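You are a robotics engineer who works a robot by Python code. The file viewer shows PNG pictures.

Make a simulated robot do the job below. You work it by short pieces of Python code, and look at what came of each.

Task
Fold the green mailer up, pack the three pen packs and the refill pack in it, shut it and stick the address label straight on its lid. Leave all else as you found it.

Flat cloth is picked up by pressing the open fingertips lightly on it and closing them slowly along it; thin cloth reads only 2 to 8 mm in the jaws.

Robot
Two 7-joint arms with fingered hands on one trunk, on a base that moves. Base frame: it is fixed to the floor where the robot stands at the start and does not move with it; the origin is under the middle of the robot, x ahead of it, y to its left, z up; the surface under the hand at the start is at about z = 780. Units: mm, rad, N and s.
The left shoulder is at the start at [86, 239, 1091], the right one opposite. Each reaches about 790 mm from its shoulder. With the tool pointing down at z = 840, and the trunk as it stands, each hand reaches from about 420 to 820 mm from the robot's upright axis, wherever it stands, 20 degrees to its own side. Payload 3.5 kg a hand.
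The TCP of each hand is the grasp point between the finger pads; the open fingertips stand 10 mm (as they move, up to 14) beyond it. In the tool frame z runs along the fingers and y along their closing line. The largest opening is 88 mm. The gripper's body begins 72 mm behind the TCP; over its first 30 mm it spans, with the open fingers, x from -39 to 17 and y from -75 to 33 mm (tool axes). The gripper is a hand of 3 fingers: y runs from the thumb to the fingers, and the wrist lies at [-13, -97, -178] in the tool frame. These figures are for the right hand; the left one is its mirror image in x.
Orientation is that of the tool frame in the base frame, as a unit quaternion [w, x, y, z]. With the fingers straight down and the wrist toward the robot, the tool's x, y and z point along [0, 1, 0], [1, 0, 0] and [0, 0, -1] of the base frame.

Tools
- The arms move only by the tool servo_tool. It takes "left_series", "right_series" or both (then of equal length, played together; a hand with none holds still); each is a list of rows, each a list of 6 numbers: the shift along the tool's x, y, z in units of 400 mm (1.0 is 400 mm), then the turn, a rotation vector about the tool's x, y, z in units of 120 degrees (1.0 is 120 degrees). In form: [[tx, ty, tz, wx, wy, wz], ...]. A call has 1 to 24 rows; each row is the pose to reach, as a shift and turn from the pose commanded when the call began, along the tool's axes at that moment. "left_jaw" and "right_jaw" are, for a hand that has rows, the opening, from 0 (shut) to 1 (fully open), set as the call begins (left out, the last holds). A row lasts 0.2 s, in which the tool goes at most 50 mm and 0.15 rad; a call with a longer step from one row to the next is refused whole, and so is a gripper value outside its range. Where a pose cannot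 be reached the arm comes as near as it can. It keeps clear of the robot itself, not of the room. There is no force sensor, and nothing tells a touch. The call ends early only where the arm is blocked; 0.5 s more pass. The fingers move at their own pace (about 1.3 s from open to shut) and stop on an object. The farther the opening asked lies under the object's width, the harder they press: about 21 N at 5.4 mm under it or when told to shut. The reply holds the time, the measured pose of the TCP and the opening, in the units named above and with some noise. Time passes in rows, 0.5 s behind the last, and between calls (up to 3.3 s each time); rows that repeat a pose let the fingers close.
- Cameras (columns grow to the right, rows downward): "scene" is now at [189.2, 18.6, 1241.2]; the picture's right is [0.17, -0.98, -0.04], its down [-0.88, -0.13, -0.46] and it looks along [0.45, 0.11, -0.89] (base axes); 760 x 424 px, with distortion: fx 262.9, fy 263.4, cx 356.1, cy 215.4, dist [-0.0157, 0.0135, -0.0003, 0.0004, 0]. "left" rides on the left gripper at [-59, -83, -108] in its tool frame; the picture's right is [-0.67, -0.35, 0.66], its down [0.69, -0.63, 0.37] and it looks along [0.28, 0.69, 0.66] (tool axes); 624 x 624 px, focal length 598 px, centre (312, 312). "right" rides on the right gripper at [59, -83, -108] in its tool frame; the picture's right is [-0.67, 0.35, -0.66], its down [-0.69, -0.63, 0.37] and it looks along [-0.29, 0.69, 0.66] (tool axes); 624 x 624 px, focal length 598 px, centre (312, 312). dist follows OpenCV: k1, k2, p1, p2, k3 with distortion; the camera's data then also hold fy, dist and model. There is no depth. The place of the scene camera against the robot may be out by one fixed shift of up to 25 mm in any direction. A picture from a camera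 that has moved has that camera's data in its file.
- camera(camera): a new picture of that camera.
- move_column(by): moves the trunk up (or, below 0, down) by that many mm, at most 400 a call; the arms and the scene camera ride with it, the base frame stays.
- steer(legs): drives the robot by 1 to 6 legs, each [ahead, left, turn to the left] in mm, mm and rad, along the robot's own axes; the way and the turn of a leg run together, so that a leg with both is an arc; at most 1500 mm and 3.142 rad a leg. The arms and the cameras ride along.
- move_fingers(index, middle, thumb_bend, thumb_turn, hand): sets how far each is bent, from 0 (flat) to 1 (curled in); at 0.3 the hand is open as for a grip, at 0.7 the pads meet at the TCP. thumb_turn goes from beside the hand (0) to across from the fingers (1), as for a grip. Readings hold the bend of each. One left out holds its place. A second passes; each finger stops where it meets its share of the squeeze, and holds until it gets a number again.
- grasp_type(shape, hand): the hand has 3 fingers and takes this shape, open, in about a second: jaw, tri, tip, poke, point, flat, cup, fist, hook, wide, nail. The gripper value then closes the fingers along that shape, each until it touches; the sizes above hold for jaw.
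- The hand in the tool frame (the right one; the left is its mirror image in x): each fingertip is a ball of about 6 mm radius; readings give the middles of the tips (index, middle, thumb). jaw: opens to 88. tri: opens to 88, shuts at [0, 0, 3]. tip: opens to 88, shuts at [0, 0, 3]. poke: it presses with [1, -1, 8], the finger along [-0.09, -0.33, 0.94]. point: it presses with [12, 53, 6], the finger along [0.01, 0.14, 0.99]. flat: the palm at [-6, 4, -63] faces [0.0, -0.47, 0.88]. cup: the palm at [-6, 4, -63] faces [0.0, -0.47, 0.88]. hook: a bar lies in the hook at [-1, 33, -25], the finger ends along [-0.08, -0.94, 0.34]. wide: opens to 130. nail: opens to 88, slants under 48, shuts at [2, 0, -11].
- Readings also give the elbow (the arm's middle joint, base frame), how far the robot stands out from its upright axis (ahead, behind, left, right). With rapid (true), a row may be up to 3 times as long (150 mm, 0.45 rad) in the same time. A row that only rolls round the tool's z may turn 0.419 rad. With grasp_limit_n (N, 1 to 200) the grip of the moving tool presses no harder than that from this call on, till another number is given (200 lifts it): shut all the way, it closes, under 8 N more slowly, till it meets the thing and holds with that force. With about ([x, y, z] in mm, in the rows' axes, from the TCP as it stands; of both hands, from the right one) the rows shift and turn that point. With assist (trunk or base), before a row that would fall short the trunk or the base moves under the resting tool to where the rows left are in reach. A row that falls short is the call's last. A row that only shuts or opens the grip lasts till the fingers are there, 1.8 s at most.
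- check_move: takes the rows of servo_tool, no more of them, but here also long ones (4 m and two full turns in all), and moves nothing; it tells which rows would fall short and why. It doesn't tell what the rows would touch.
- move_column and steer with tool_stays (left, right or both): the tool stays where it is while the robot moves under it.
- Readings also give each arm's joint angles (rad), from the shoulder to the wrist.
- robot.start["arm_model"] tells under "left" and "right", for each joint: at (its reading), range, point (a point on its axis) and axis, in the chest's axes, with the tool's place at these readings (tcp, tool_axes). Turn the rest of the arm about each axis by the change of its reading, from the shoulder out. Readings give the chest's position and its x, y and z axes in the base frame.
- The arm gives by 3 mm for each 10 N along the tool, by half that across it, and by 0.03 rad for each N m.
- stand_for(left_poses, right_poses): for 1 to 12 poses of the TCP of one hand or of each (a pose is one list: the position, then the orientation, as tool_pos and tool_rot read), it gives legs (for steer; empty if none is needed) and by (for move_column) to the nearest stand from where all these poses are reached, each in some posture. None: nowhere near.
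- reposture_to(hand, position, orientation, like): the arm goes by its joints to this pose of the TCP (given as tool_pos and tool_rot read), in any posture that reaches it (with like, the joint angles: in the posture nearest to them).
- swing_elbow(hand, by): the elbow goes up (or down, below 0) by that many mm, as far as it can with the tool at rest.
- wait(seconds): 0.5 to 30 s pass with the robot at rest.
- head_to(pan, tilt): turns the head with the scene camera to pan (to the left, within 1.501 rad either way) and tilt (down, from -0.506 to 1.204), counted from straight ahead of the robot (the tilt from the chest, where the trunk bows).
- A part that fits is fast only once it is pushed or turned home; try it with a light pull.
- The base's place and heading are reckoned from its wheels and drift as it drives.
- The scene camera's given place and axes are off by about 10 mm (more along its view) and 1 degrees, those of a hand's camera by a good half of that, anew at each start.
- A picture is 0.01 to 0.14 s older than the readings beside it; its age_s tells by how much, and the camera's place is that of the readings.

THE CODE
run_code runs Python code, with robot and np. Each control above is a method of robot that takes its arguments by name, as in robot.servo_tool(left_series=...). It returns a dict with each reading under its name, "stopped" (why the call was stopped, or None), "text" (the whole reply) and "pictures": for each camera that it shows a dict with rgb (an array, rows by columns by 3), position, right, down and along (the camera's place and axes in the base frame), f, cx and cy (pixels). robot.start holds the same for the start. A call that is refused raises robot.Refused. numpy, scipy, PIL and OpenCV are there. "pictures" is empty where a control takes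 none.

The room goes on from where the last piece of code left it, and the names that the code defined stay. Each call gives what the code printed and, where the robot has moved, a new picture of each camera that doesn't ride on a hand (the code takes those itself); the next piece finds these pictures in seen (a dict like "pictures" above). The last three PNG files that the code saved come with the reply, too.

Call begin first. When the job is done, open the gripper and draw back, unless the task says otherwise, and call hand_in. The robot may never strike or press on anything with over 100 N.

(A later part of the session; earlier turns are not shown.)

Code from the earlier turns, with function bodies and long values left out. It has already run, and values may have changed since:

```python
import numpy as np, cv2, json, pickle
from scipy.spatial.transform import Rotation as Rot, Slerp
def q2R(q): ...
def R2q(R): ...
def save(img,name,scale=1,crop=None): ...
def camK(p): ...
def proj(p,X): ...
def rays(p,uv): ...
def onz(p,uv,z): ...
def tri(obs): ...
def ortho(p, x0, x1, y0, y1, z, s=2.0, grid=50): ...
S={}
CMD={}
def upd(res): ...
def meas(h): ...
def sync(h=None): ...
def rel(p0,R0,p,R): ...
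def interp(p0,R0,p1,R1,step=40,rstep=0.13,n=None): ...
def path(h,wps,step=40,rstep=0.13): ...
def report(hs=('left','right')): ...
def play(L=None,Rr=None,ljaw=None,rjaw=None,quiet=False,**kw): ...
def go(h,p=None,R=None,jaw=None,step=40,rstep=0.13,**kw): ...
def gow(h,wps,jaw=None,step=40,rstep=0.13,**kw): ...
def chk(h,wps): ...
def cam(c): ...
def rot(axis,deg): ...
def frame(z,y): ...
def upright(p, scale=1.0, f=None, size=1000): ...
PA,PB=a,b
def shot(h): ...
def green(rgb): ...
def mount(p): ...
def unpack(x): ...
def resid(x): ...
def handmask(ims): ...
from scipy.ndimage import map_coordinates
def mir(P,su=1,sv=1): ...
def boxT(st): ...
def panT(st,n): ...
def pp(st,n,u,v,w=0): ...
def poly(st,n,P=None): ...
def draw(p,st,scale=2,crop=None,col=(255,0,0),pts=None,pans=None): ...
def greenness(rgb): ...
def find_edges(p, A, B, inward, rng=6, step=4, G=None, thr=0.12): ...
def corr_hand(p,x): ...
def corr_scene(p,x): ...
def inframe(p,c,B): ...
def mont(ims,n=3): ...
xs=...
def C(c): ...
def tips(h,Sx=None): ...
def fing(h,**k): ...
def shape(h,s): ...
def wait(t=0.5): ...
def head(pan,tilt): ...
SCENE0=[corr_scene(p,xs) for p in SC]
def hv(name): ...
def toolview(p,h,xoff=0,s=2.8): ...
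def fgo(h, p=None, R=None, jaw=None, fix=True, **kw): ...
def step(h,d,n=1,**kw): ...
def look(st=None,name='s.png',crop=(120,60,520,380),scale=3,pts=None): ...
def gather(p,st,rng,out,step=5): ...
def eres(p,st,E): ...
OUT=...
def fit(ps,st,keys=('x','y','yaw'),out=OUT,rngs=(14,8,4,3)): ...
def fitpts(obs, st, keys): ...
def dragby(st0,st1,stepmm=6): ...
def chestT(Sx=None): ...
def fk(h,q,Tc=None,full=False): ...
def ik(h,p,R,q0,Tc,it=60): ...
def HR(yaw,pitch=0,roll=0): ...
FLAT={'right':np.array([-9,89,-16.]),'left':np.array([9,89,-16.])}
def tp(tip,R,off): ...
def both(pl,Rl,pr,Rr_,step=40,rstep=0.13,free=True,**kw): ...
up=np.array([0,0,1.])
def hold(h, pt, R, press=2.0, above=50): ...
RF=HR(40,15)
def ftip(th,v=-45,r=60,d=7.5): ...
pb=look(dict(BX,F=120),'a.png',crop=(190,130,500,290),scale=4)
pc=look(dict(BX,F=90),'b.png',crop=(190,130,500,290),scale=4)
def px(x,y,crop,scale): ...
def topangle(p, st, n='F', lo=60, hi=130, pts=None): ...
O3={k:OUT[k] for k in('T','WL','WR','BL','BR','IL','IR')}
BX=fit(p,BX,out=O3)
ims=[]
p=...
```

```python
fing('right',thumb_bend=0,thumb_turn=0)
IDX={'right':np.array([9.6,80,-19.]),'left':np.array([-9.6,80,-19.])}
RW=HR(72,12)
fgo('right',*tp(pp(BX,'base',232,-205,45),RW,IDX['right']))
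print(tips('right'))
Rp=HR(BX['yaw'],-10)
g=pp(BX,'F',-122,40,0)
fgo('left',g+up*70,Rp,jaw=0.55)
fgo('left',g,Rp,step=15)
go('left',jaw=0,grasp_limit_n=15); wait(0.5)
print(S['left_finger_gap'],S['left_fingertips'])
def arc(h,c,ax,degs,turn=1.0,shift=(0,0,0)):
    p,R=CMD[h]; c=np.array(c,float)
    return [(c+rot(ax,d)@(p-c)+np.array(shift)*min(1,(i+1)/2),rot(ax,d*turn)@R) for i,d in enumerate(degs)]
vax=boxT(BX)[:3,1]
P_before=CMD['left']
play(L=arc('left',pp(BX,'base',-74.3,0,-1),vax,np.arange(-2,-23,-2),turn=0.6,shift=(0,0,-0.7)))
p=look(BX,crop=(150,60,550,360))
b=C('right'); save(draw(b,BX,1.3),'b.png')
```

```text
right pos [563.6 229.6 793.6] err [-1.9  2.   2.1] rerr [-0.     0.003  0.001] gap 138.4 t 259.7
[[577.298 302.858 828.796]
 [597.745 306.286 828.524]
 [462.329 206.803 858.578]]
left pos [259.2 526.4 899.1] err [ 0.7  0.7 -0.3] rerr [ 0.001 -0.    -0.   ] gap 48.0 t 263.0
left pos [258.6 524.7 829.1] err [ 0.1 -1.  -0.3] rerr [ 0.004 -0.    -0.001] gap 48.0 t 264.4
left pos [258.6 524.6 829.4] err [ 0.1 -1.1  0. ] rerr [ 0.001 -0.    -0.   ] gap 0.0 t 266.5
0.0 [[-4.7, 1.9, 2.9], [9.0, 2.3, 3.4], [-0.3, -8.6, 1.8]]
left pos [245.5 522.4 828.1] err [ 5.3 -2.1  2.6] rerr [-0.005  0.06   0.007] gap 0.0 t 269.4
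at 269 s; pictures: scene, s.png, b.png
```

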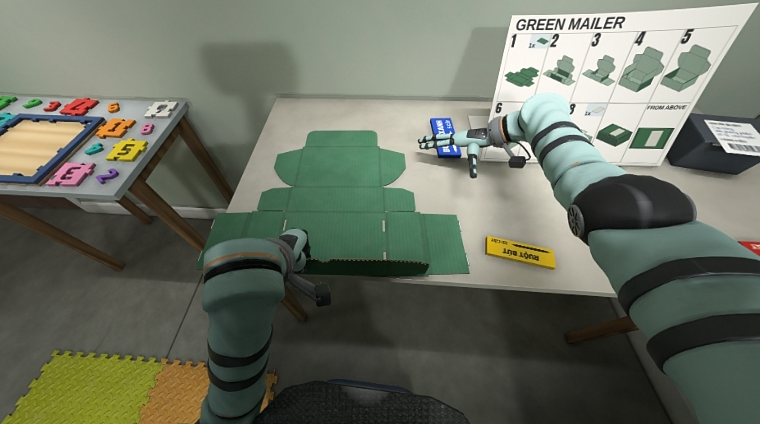

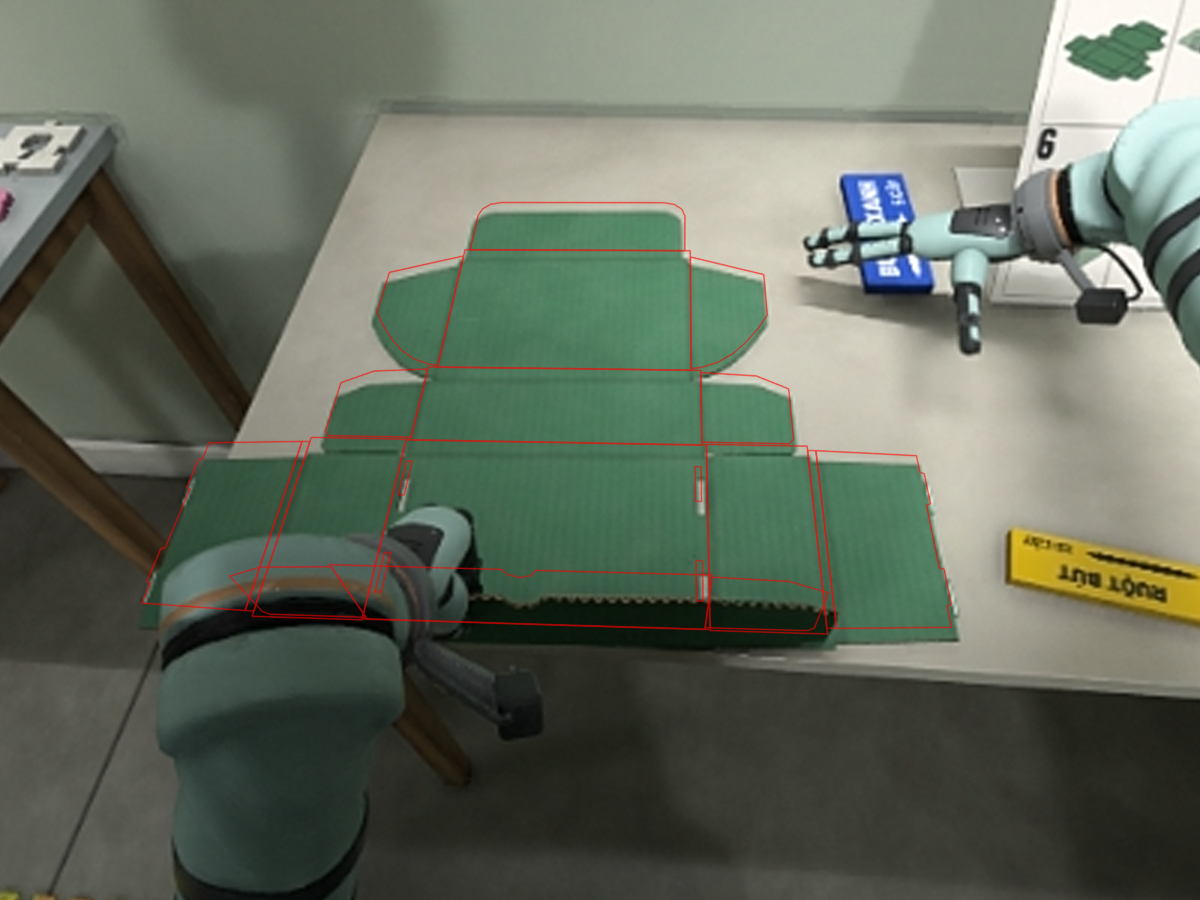

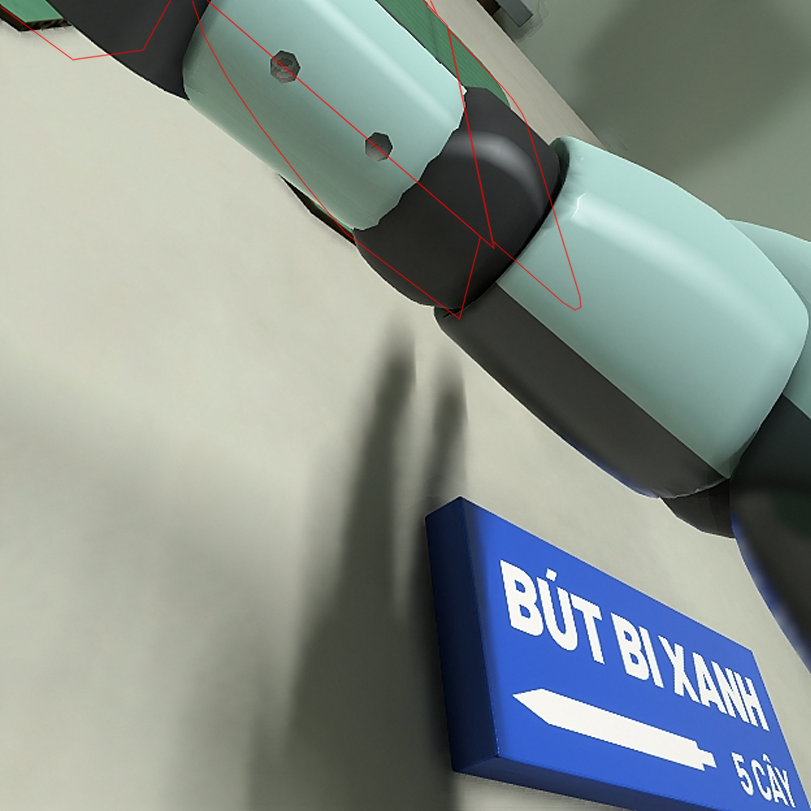

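```python
BX=fit(p,dict(BX,x=322),keys=('x','y','yaw','pitch'),out={k:OUT[k] for k in('T','WL','WR','BL','BR','IR')})
print(S['left_joint angles'],S['left_elbow'],S['chest position'],meas('left')[1])
sync('left')
for pit in(-8,-14,-18):
    chk('left',[([215,523,826],HR(3.8,pit))])
# table edge
e=onz(p,[px(1000,677,(150,60),3),px(1190,692,(150,60),3),px(165,609,(150,60),3)],780); print(e)
save(ortho(p,200,420,150,800,780,2.3),'o.png')
```

```text
fit {'x': 322.2, 'y': 488.1, 'yaw': 4.5, 'pitch': 0.3} n 195 med 0.16
[0.223, -0.059, -0.367, 2.522, 0.625, -2.513, 1.244] [-26.7, 596.1, 786.8] [-93.9, 385.4, 1093.8] [[-0.072  0.997 -0.004]
 [ 0.997  0.072 -0.002]
 [-0.001 -0.004 -1.   ]]
left hand would fall short: row 1 (row 1: the arm would meet the robot's body; short by 28.0 mm and 0.122 rad; the last pose is in reach with the trunk moved by 50.0 mm; with assist the robot looks for a place from which the rows are in reach)
left fingertips at the last pose, as now bent (base frame): [[218.0, 519.0, 821.0], [217.0, 533.0, 821.0], [208.0, 523.0, 824.0]]
left hand would fall short: row 1 (row 1: the arm would meet the robot's body; short by 23.0 mm and 0.175 rad; another posture of the arm reaches the last pose; with assist the robot looks for a place from which the rows are in reach)
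left fingertips at the last pose, as now bent (base frame): [[217.0, 519.0, 821.0], [217.0, 533.0, 821.0], [208.0, 523.0, 824.0]]
left hand would fall short: row 1 (row 1: the arm would meet the robot's body; short by 24.0 mm and 0.244 rad; another posture of the arm reaches the last pose; with assist the robot looks for a place from which the rows are in reach)
left fingertips at the last pose, as now bent (base frame): [[217.0, 519.0, 821.0], [216.0, 533.0, 821.0], [208.0, 523.0, 825.0]]
[[254.087 188.677 780.   ]
 [255.754  75.831 780.   ]
 [246.543 739.536 780.   ]]
at 269 s; pictures: scene, o.png
```

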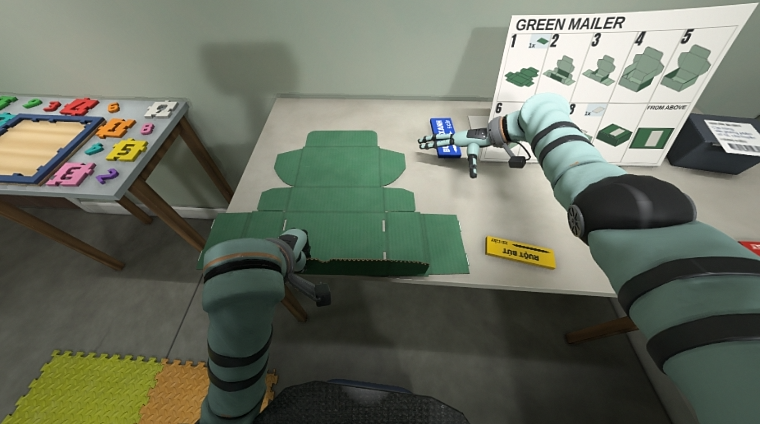

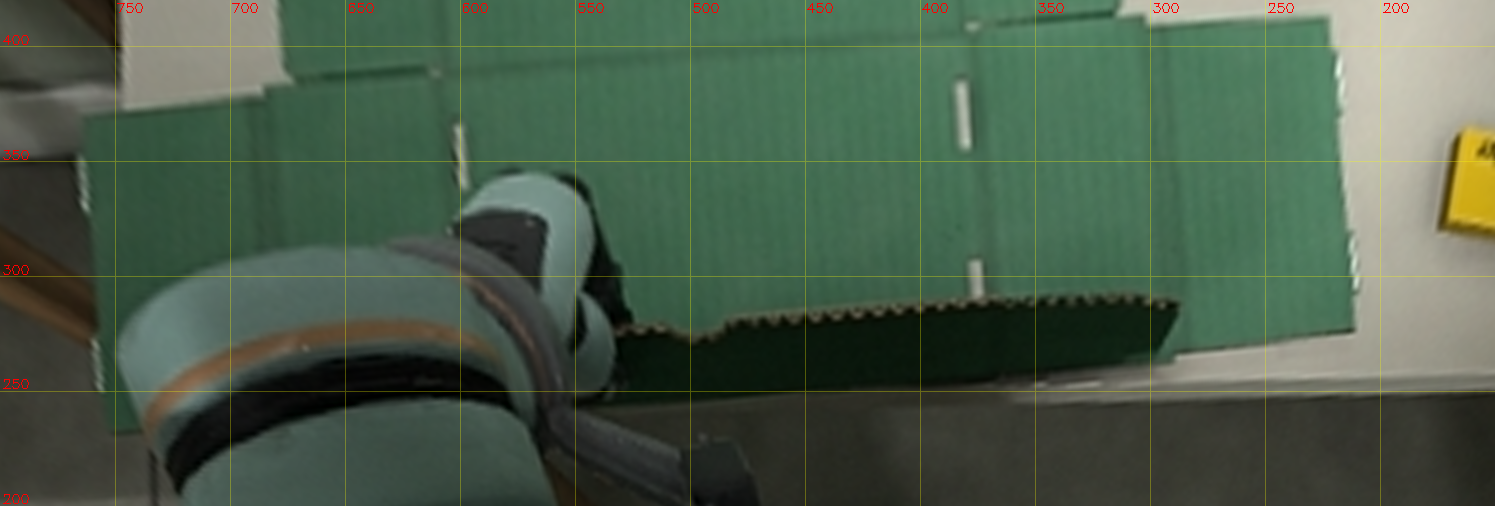

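```python
r=upd(robot.swing_elbow(hand='left',by=200)); print(r['stopped'],S['left_elbow'],S['left_tool_pos'],S['left_joint angles'])
upd(robot.steer(legs=[[-35,0,0]])); sync(); print(S['robot x, y, heading'],S['left_tool_pos'])
p=C('scene'); BX=fit(p,dict(BX,x=290,pitch=0),keys=('x','y','yaw'),out={k:OUT[k] for k in('T','WL','WR','BL','BR','IR')})
step('left',[0,0,-5],n=3); report(['left'])
p=C('scene'); B2=fit(p,dict(BX,pitch=-5,z=788),keys=('x','y','z','yaw','pitch','B'),out={k:OUT[k] for k in('T','WL','WR','BL','BR','IR')})
save(draw(p,B2,3,crop=(150,60,550,360)),'s.png')
```

```text
None [-26.7, 596.1, 786.8] [245.5, 522.8, 828.1] [0.223, -0.058, -0.368, 2.522, 0.623, -2.513, 1.244]
[-166.9, 387.6, -0.009] [209.5, 523.1, 826.5]
fit {'x': 283.3, 'y': 488.2, 'yaw': 4.8} n 194 med 0.24
left pos [209.9 522.8 823.5] err [ 0.4 -0.3  2. ] rerr [0. 0. 0.] gap 0.0 t 272.4
fit {'x': 282.6, 'y': 487.0, 'z': 782.5, 'yaw': 5.0, 'pitch': -9.9, 'B': -5.3} n 199 med 0.14
at 272 s; pictures: scene, s.png
```

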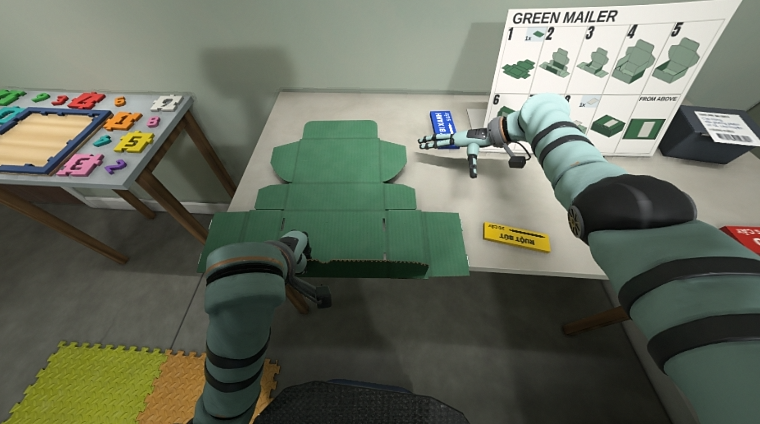

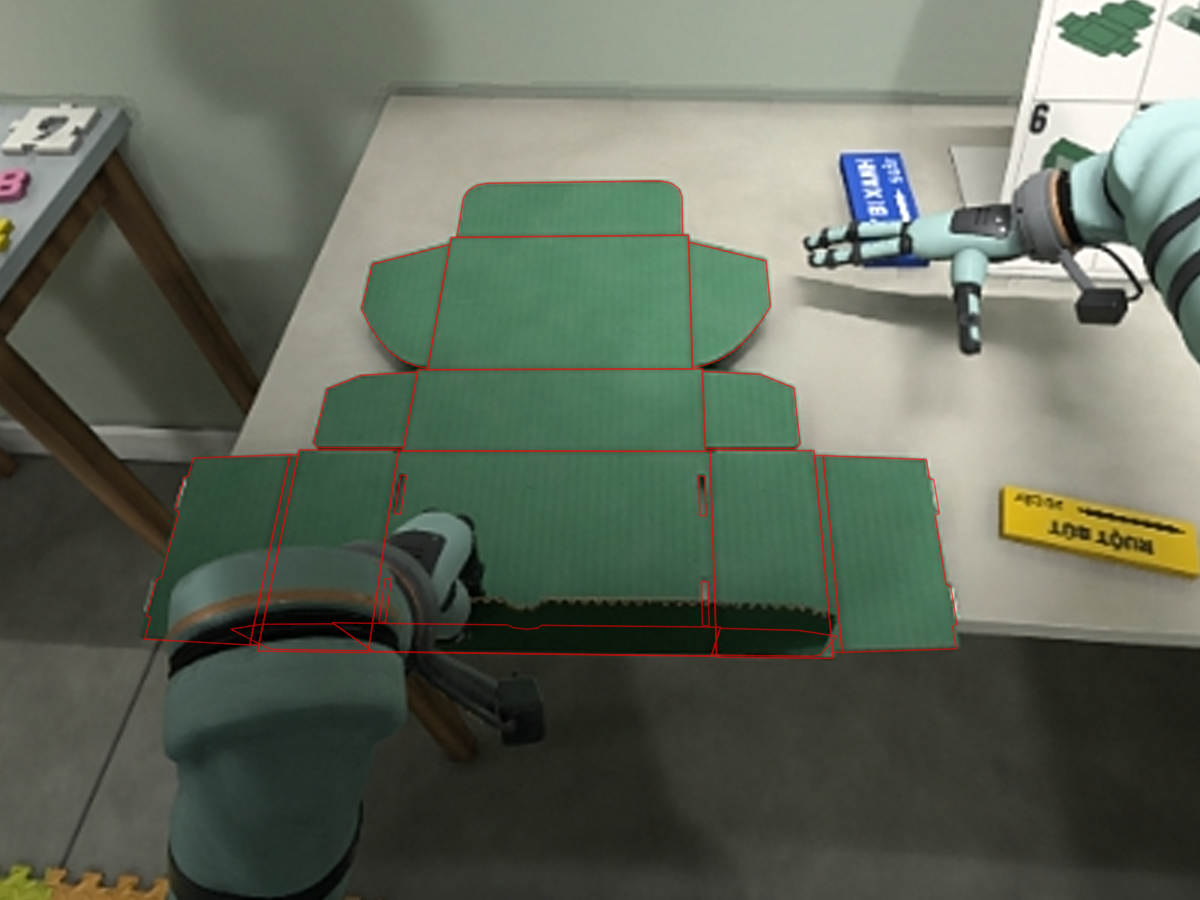

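```python
step('left',[0,0,-1.5]); 
BX.update(y=487.6,yaw=4.9)
t0=pp(BX,'base',230,-195); t0[2]=791
fgo('right',*tp(t0,RW,IDX['right']),step=15)
print(tips('right'))
t1=pp(BX,'base',230,-146); t1[2]=790
go('right',*tp(t1,RW,IDX['right']),step=10)
p=look(B2,'a.png',crop=(150,60,550,360))
step('right',[0,0,8],n=2)
step('left',[0,0,7],n=3); report()
p=look(BX,crop=(150,60,550,360))
```

```text
right pos [514.1 240.3 753.8] err [-1.2  1.  -2. ] rerr [ 0.005 -0.006  0.001] gap 138.3 t 274.7
[[527.54  313.383 789.455]
 [547.991 316.797 789.379]
 [412.245 217.277 817.778]]
right pos [510.4 289.2 754.5] err [-0.7  1.1 -0.3] rerr [ 0.005 -0.006  0.001] gap 138.3 t 276.4
left pos [210.8 524.2 826.8] err [ 1.3  1.1 -0.2] rerr [-0.001  0.001  0.   ] gap 0.0 t 278.5
right pos [508.  288.4 762.7] err [-3.1  0.3 -0.1] rerr [ 0.005 -0.006  0.001] gap 138.4 t 278.5
at 279 s; pictures: scene, a.png, s.png
```

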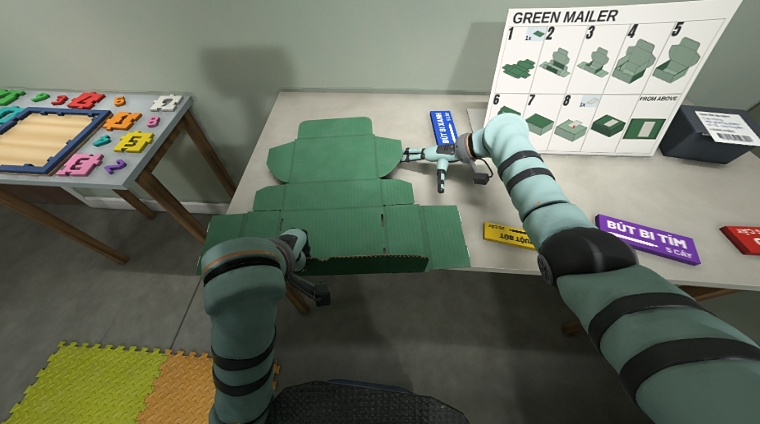

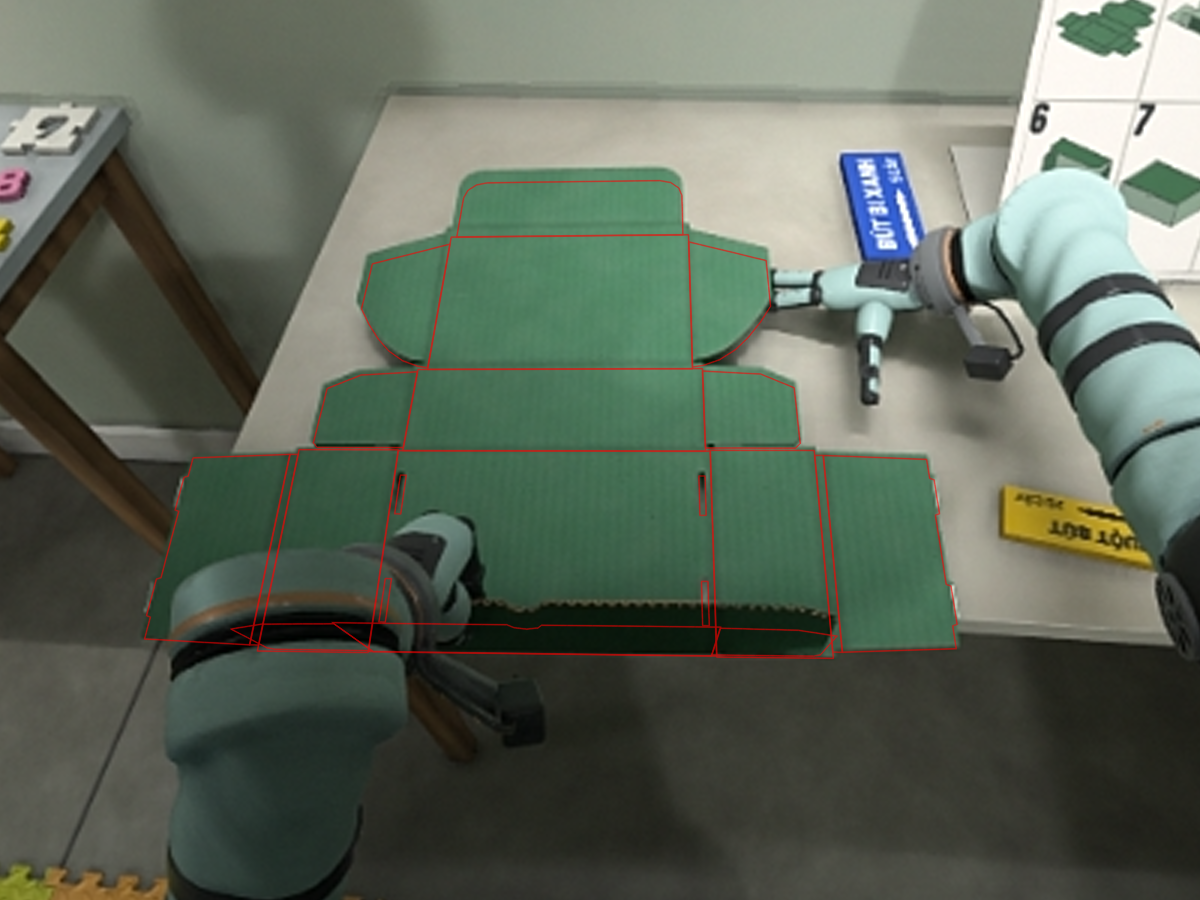

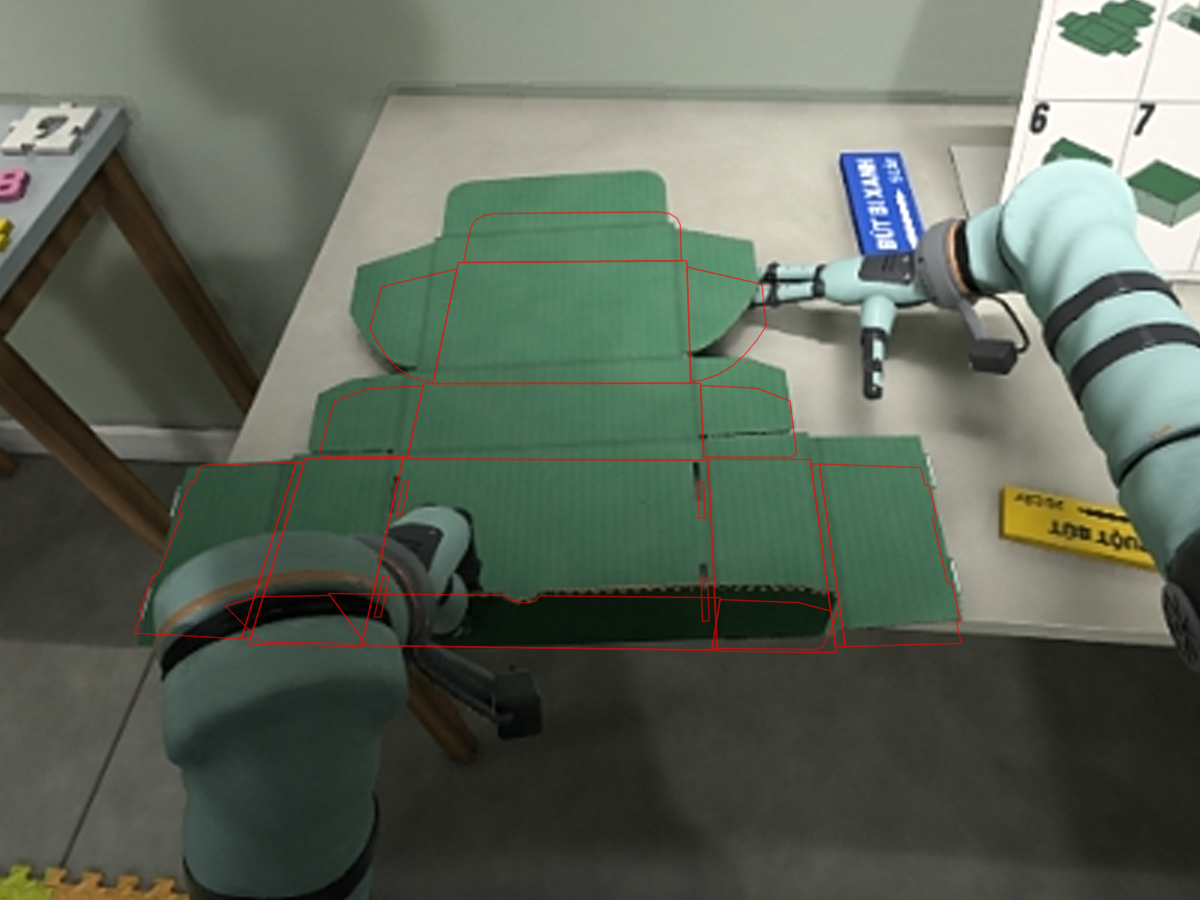

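```python
step('left',[0,0,-3.5],n=2)
p=C('scene')
B2=fit(p,dict(B2,yaw=7),keys=('x','y','z','yaw','pitch','roll','B'),out={k:OUT[k] for k in('T','WL','WR','BL','BR','IR')})
w=pp(B2,'WR',238,-169.7); print('wing edge',w,'tips',tips('right'))
RW=HR(76,19)
t1=pp(B2,'WR',232,-140); t1[2]=795
go('right',*tp(t1,RW,IDX['right']),step=8,rstep=0.04)
p=C('scene')
B2=fit(p,B2,keys=('x','y','z','yaw','pitch','roll','B'),out={k:OUT[k] for k in('T','WL','WR','BL','BR','IR')})
w=pp(B2,'WR',238,-169.7); print('wing edge',w,'tips',tips('right'))
save(draw(p,B2,3,crop=(150,60,550,360),pts=tips('right')),'s.png')
```

```text
fit {'x': 286.2, 'y': 490.2, 'z': 784.9, 'yaw': 7.3, 'pitch': -8.4, 'roll': -0.4, 'B': -2.2} n 197 med 0.14
wing edge [541.78  351.692 814.619] tips [[521.34  361.383 798.455]
 [542.211 363.801 796.975]
 [406.045 265.277 826.778]]
right pos [515.3 301.5 756.6] err [-9.4 -9.2  5.6] rerr [-0.061  0.011 -0.034] gap 138.4 t 281.1
fit {'x': 286.9, 'y': 493.2, 'z': 785.2, 'yaw': 8.9, 'pitch': -7.2, 'roll': -0.3, 'B': -1.3} n 196 med 0.13
wing edge [546.758 362.139 812.152] tips [[525.552 373.05  796.206]
 [546.342 376.275 795.209]
 [413.38  271.595 817.555]]
at 281 s; pictures: scene, s.png
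```

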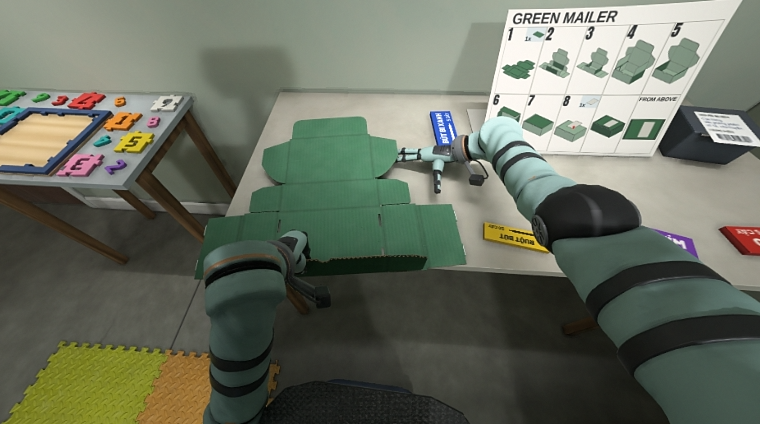

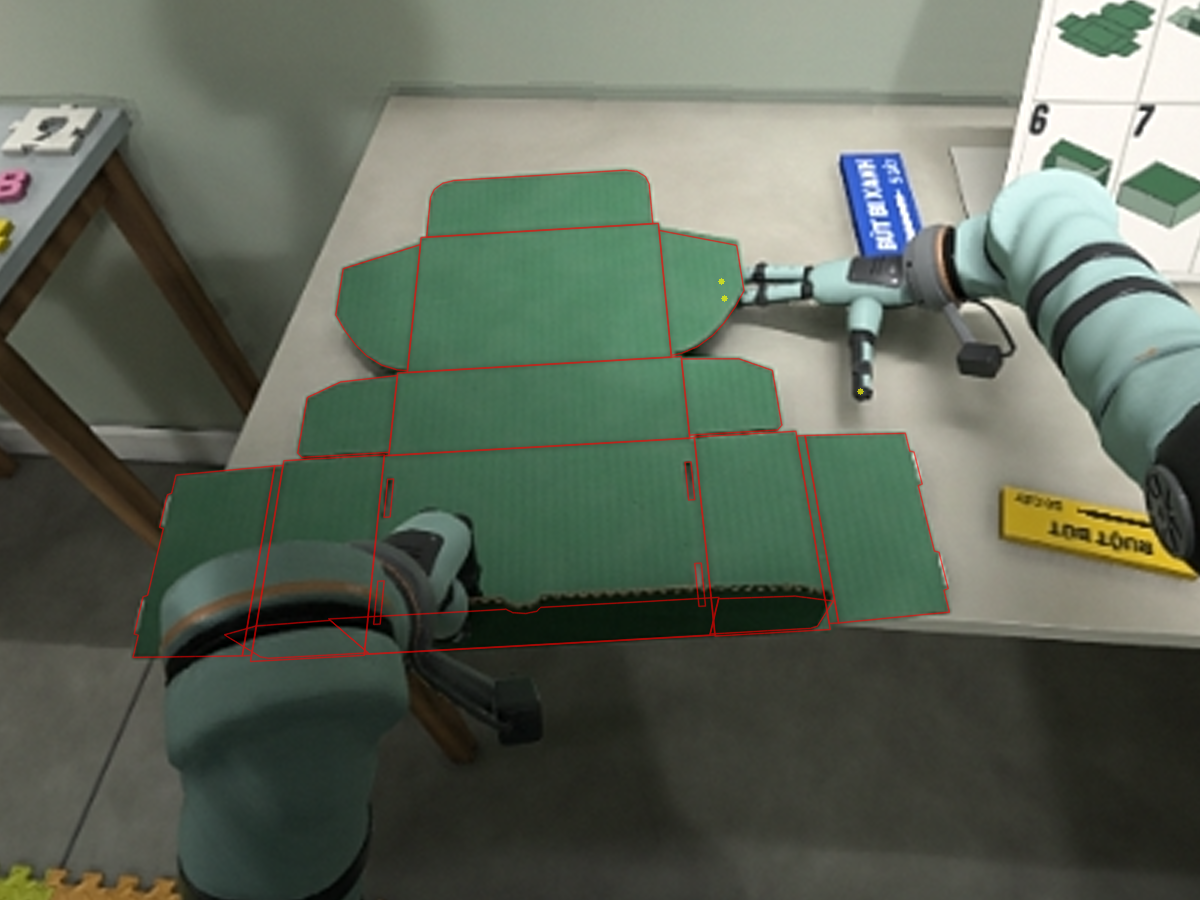

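```python
sync('right')
go('left',jaw=0.4); step('left',[8,0,80],n=4)
p=C('scene')
B2=fit(p,dict(B2,pitch=-3,B=4,z=783),keys=('x','y','z','yaw','pitch','roll','B'),out={k:OUT[k] for k in('T','WL','WR','BL','BR','IR','IL')})
print('wing edge',pp(B2,'WR',238,-169.7),'tips',tips('right'))
save(draw(p,B2,3,crop=(150,60,550,360),pts=tips('right')),'a.png')
fgo('left',[300,640,930],HR(-60,5),fix=False)
shape('left','flat')
r=upd(robot.steer(legs=[[70,0,0]],tool_stays='right')); print(r['stopped'],S['robot x, y, heading']); sync()
print(tips('right'),S['right_joint angles'],S['left_elbow'])
p=C('scene')
B2=fit(p,B2,keys=('x','y','z','yaw','pitch','roll','B'),out={k:OUT[k] for k in('T','WL','WR','BL','BR','IR')})
print('wing edge',pp(B2,'WR',238,-169.7),'tips',tips('right'))
save(draw(p,B2,3,crop=(150,60,550,360),pts=tips('right')),'s.png')
```

```text
left pos [209.4 523.4 823.6] err [-0.1  0.3  0.1] rerr [-0.003 -0.     0.   ] gap 34.9 t 282.7
fit {'x': 286.9, 'y': 493.5, 'z': 784.9, 'yaw': 9.0, 'pitch': -7.2, 'roll': -0.5, 'B': -1.4} n 228 med 0.16
wing edge [546.983 362.724 811.778] tips [[525.466 372.827 795.863]
 [546.255 376.05  794.854]
 [413.295 271.419 817.442]]
left pos [209.4 523.  824.7] err [ -90.6 -117.  -105.3] rerr [0.042 0.085 1.118] gap 35.2 t 283.8
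None [-164.9, 385.2, -0.003]
[[525.152 373.45  795.706]
 [545.904 378.    794.642]
 [412.98  271.995 817.055]] [1.45, 0.239, -0.066, 0.005, 1.721, -1.333, -1.304] [-69.6, 578.0, 788.0]
fit {'x': 317.7, 'y': 498.8, 'z': 780.3, 'yaw': 16.6, 'pitch': -0.8, 'roll': 0.0, 'B': -0.9} n 198 med 0.13
wing edge [594.151 403.939 781.031] tips [[525.152 373.45  795.706]
 [545.904 378.    794.642]
 [412.98  271.995 817.055]]
at 286 s; pictures: scene, a.png, s.png
```

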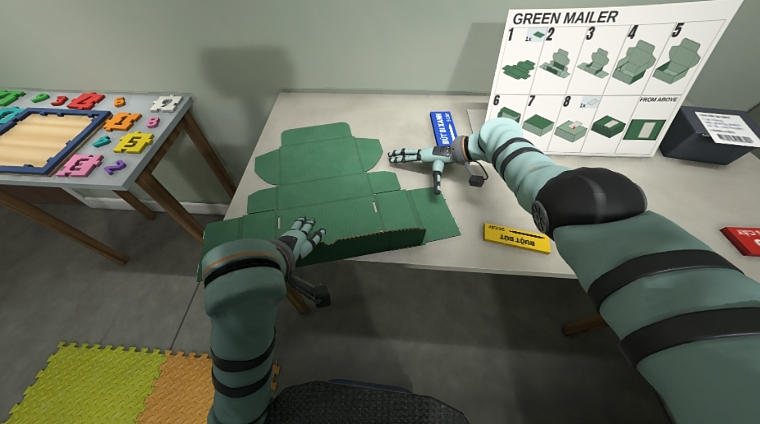

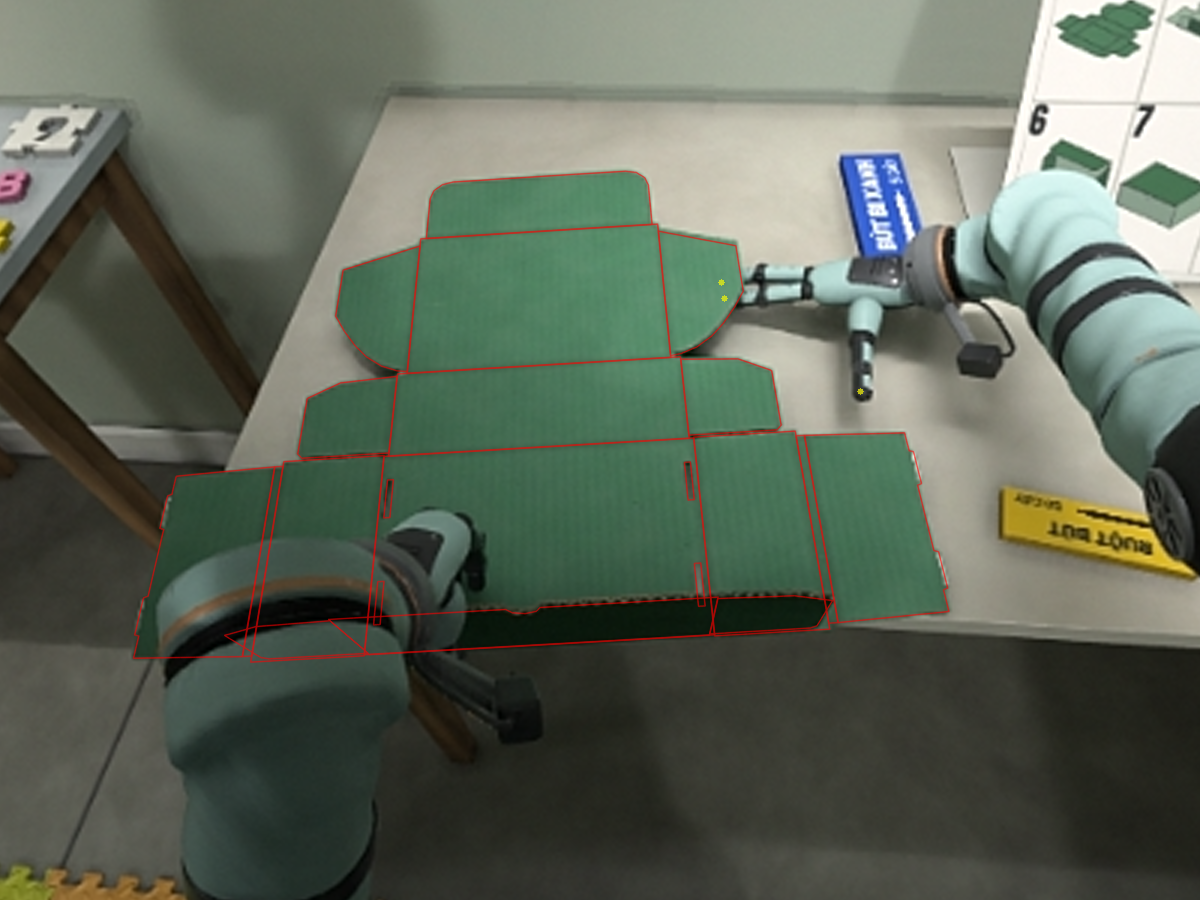

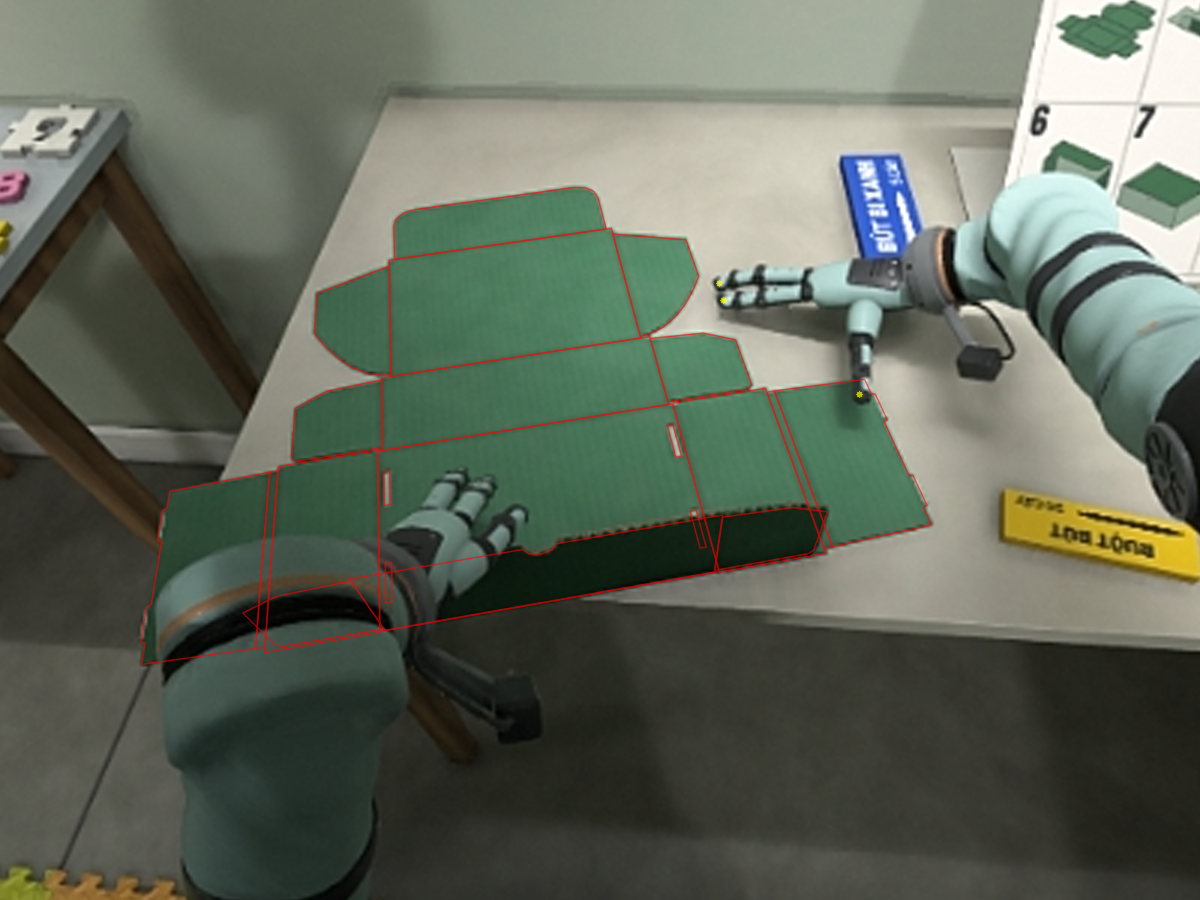

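```python
print(r['text'])
lib8=r'''
class Short(Exception): pass
def play(L=None,Rr=None,ljaw=None,rjaw=None,quiet=False,tol=9,**kw):
    seq={}
    if L: seq['left']=list(L)
    if Rr: seq['right']=list(Rr)
    n=max(len(v) for v in seq.values())
    for h in seq: seq[h]+= [seq[h][-1]]*(n-len(seq[h]))
    i=0;res=None
    while i<n:
        args=dict(kw)
        for h in seq:
            args[h+'_series']=[rel(*CMD[h],p,R) for p,R in seq[h][i:i+24]]
        if 'assist' not in kw:
            c=robot.check_move(**{k:v for k,v in args.items() if k.endswith('_series')})
            if 'fall short' in c['text']:
                print(c['text']); raise Short('would fall short; nothing moved in this call')
        if i==0:
            if ljaw is not None: args['left_jaw']=ljaw
            if rjaw is not None: args['right_jaw']=rjaw
        res=upd(robot.servo_tool(**args))
        for h in seq: CMD[h]=seq[h][min(i+23,n-1)]
        bad=[h for h in seq if np.linalg.norm(meas(h)[0]-CMD[h][0])>tol or Rot.from_matrix(meas(h)[1].T@CMD[h][1]).magnitude()>0.06]
        if res['stopped'] or bad or 'short' in res['text']:
            print('STOPPED:',res['stopped'],[l for l in res['text'].split('\n') if 'short' in l or 'block' in l]); report(seq.keys())
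            for h in seq: sync(h)
            raise Short('stopped')
        i+=24
    if not quiet: report(seq.keys())
    return res
'''
open('lib8.py','w').write(lib8); exec(lib8)
print(tips('left'))
p0=meas('left')[0]
for d in ([0,0,30],[15,0,30],[30,0,40],[0,-20,30]):
    print(d); chk('left',[(p0+d,None)])
```

```text
time: 285.9
left_tool_pos: [211.9, 523.5, 825.7]
left_tool_rot: [-0.001, 0.681, 0.732, -0.002]
left_finger_gap: 0.0
left_shape: flat
left_bend: [0.0, 0.0, 0.7, 0.0]
left_fingertips: [[-10.0, 81.1, -19.4], [9.3, 88.9, -16.5], [-34.1, 46.2, -39.1]]
left_joint angles: [0.188, -0.122, -0.347, 2.519, 0.524, -2.433, 1.112]
left_elbow: [-69.6, 578.0, 788.0]
right_tool_pos: [514.9, 301.9, 756.1]
right_tool_rot: [0.021, 0.137, 0.981, 0.133]
right_finger_gap: 138.4
right_shape: fingers
right_bend: [0.0, 0.01, 0.0, 0.0]
right_fingertips: [[9.6, 79.6, -19.1], [-9.1, 89.0, -15.3], [89.5, -38.3, -74.3]]
right_joint angles: [1.45, 0.239, -0.066, 0.005, 1.721, -1.333, -1.304]
right_elbow: [223.4, 167.1, 1023.5]
trunk travel left (down, up): [-175.0, 280.0]
robot x, y, heading: [-164.9, 385.2, -0.003]
stands out: [716.0, 246.0, 302.0, 303.0]
chest position: [-125.7, 386.7, 1094.2]
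chest axes: [[0.9779, -0.0051, -0.2092], [0.0053, 1.0, 0.0001], [0.2092, -0.0012, 0.9779]]
head pan, tilt: [0.15, 0.75]
cut short: leg 1
[[293.59  519.403 844.764]
 [299.967 539.21  841.807]
 [260.602 492.881 864.644]]
[0, 0, 30]
left hand would fall short: row 1 (row 1: joint 4 at its end (1 is at the shoulder); short by 30.0 mm and 0.0 rad; the last pose is in reach with the trunk moved by 50.0 mm; with assist the robot looks for a place from which the rows are in reach)
left fingertips at the last pose, as now bent (base frame): [[294.0, 519.0, 875.0], [300.0, 539.0, 871.0], [261.0, 493.0, 894.0]]
[15, 0, 30]
left hand would fall short: row 1 (row 1: the arm would meet the robot's body; short by 30.0 mm and 0.0 rad; another posture of the arm reaches the last pose; with assist the robot looks for a place from which the rows are in reach)
left fingertips at the last pose, as now bent (base frame): [[308.0, 519.0, 875.0], [315.0, 539.0, 871.0], [276.0, 493.0, 895.0]]
[30, 0, 40]
left hand would fall short: row 1 (row 1: the arm would meet the robot's body; short by 46.0 mm and 0.0 rad; another posture of the arm reaches the last pose; with assist the robot looks for a place from which the rows are in reach)
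left fingertips at the last pose, as now bent (base frame): [[323.0, 519.0, 885.0], [330.0, 539.0, 881.0], [291.0, 493.0, 904.0]]
[0, -20, 30]
left hand would fall short: row 1 (row 1: the arm would meet the robot's body; short by 35.0 mm and 0.0 rad; the last pose is in reach with the trunk moved by 50.0 mm; with assist the robot looks for a place from which the rows are in reach)
left fingertips at the last pose, as now bent (base frame): [[293.0, 499.0, 875.0], [300.0, 519.0, 871.0], [261.0, 473.0, 895.0]]
at 286 s; pictures: scene
```

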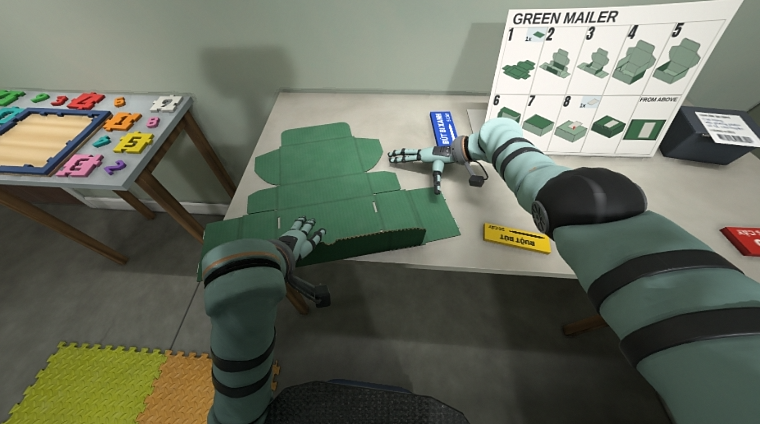

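```python
r=upd(robot.move_column(by=110)); print(r['stopped'],S['left_tool_pos'],S['right_tool_pos'],S['chest position'],S['chest axes'][0],S['left_joint angles'],[l for l in r['text'].split('\n') if 'short' in l])
sync()
chk('left',[([330,660,960],HR(-30))])
```

```text
None [211.5, 524.5, 933.8] [513.9, 301.4, 949.1] [-166.6, 389.2, 1208.3] [0.9967, -0.0053, -0.0809] [0.201, 0.056, -0.368, 2.379, 0.705, -2.424, 1.319] []
every row is in reach
left fingertips at the last pose, as now bent (base frame): [[395.0, 610.0, 983.0], [412.0, 623.0, 979.0], [354.0, 607.0, 1001.0]]
at 288 s; pictures: scene
```

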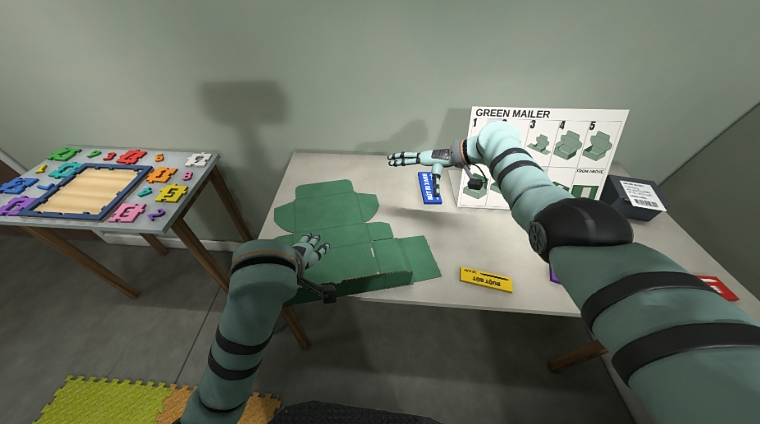

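```python
both([330,660,1000],HR(-30),[380,230,1000],HR(20))
print(S['left_elbow'],S['right_elbow'])
r=upd(robot.swing_elbow(hand='left',by=200)); print(S['left_elbow'],S['left_joint angles'])
r=upd(robot.move_column(by=-90)); print(S['chest position'],S['left_tool_pos'],S['right_tool_pos']); sync()
print(tri([(corr_scene(PA,xs),(267.5,127.5)),(SCENE0[0],(103.5,185.5))]), tri([(corr_scene(PA,xs),(345,78)),(SCENE0[0],(166.5,85))]))
shape('right','jaw')
head(0.2,0.75)
p=C('scene'); O3={k:OUT[k] for k in('T','WL','WR','BL','BR','IL','IR')}
BX=fit(p,dict(BX,x=317.7,y=498.8,yaw=16.6,pitch=0,z=781.7),out=O3); print(topangle(p,BX))
save(draw(p,BX,3,crop=(150,60,550,360)),'s.png')
```

```text
left pos [ 329.7  662.7 1002.2] err [-0.3  2.7  2.2] rerr [-0.003 -0.006  0.004] gap 0.0 t 290.5
right pos [ 378.9  228.9 1000. ] err [-1.1 -1.1  0. ] rerr [ 0.002 -0.004  0.001] gap 138.4 t 290.5
[39.4, 766.0, 989.6] [90.1, 99.1, 992.5]
[23.8, 896.2, 1182.8] [0.808, 1.354, -0.728, 1.96, 1.587, -1.103, 0.592]
[-134.4, 387.1, 1114.4] [329.5, 659.8, 913.5] [377.9, 229.8, 912.3]
(array([ 416.996, 1069.271,  743.026]), [1.7779533444079731, 1.777953344407989]) (array([ 852.369, 1101.973,  745.2  ]), [4.657706426392605, 4.657706426392607])
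fit {'x': 316.6, 'y': 498.5, 'yaw': 16.5} n 229 med 0.20
(np.float32(61.290802), np.float64(91.5))
at 296 s; pictures: scene, s.png
```

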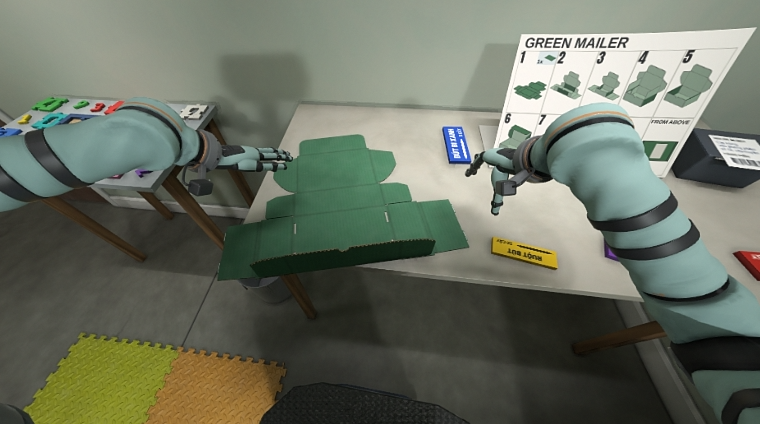

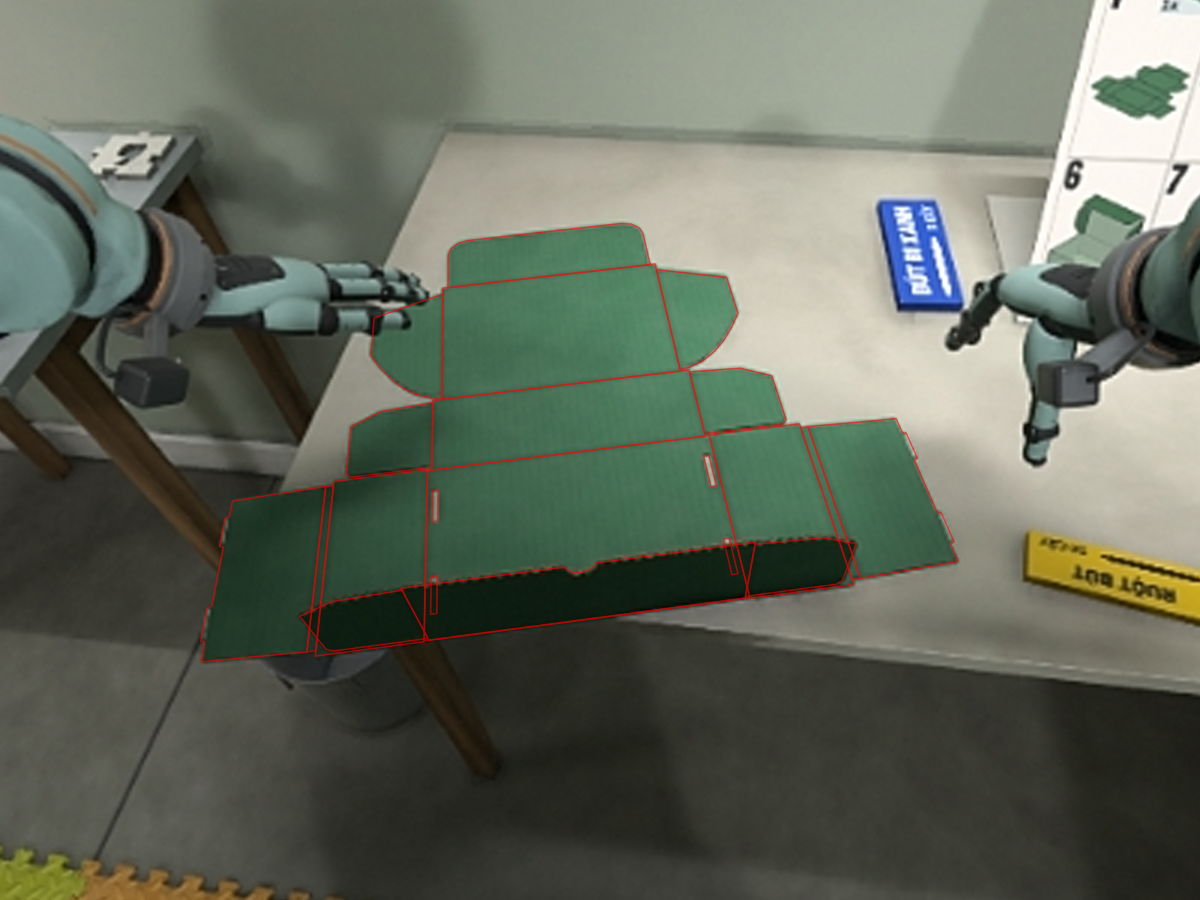

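```python
Rp=HR(BX['yaw'],-5)
g=pp(BX,'F',-122,-50,0)
fgo('right',g+up*75,Rp,jaw=0.5)
fgo('right',g,Rp,step=15)
go('right',jaw=0,grasp_limit_n=25); wait(0.5)
def carry(h,st0,st1,lift=1.0,stepmm=8):
    T0=boxT(st0); n=int(max(np.hypot(st1['x']-st0['x'],st1['y']-st0['y'])/stepmm,abs(st1['yaw']-st0['yaw'])/2))+1
    p,R=CMD[h]; seq=[]
    for k in range(1,n+1):
        s={**st0,**{q:st0[q]+(st1[q]-st0[q])*k/n for q in('x','y','yaw')}}; D=boxT(s)@np.linalg.inv(T0)
        seq.append((D[:3,:3]@p+D[:3,3]+up*(lift if k<n else 0),D[:3,:3]@R))
    return play(L=seq) if h=='left' else play(Rr=seq)
BT=dict(BX,x=338,y=557,yaw=18)
carry('right',BX,BT)
p=C('scene'); BX=fit(p,dict(BT,yaw=15),out={k:OUT[k] for k in('T','WL','WR','BL','BR','IL')},rngs=(20,14,8,4,3))
print(pp(BX,'base',238,169.7))
save(draw(p,BX,3,crop=(150,60,550,360)),'s.png')
```

```text
right pos [261.7 428.9 905. ] err [ 1.3 -0.7  0.6] rerr [-0.003  0.002 -0.001] gap 43.6 t 300.9
right pos [261.  429.  829.1] err [ 0.6 -0.6 -0.3] rerr [ 0.002 -0.004 -0.003] gap 43.6 t 302.5
right pos [261.5 428.8 829.4] err [ 1.1 -0.8  0. ] rerr [ 0.002 -0.004 -0.003] gap 0.0 t 304.6
right pos [282.5 487.2 828.5] err [-1.1  0.5 -0.9] rerr [ 0.     0.003 -0.007] gap 0.0 t 307.1
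fit {'x': 338.8, 'y': 553.7, 'yaw': 14.4} n 177 med 0.18
[527.236 777.161 781.7  ]
at 307 s; pictures: scene, s.png
```

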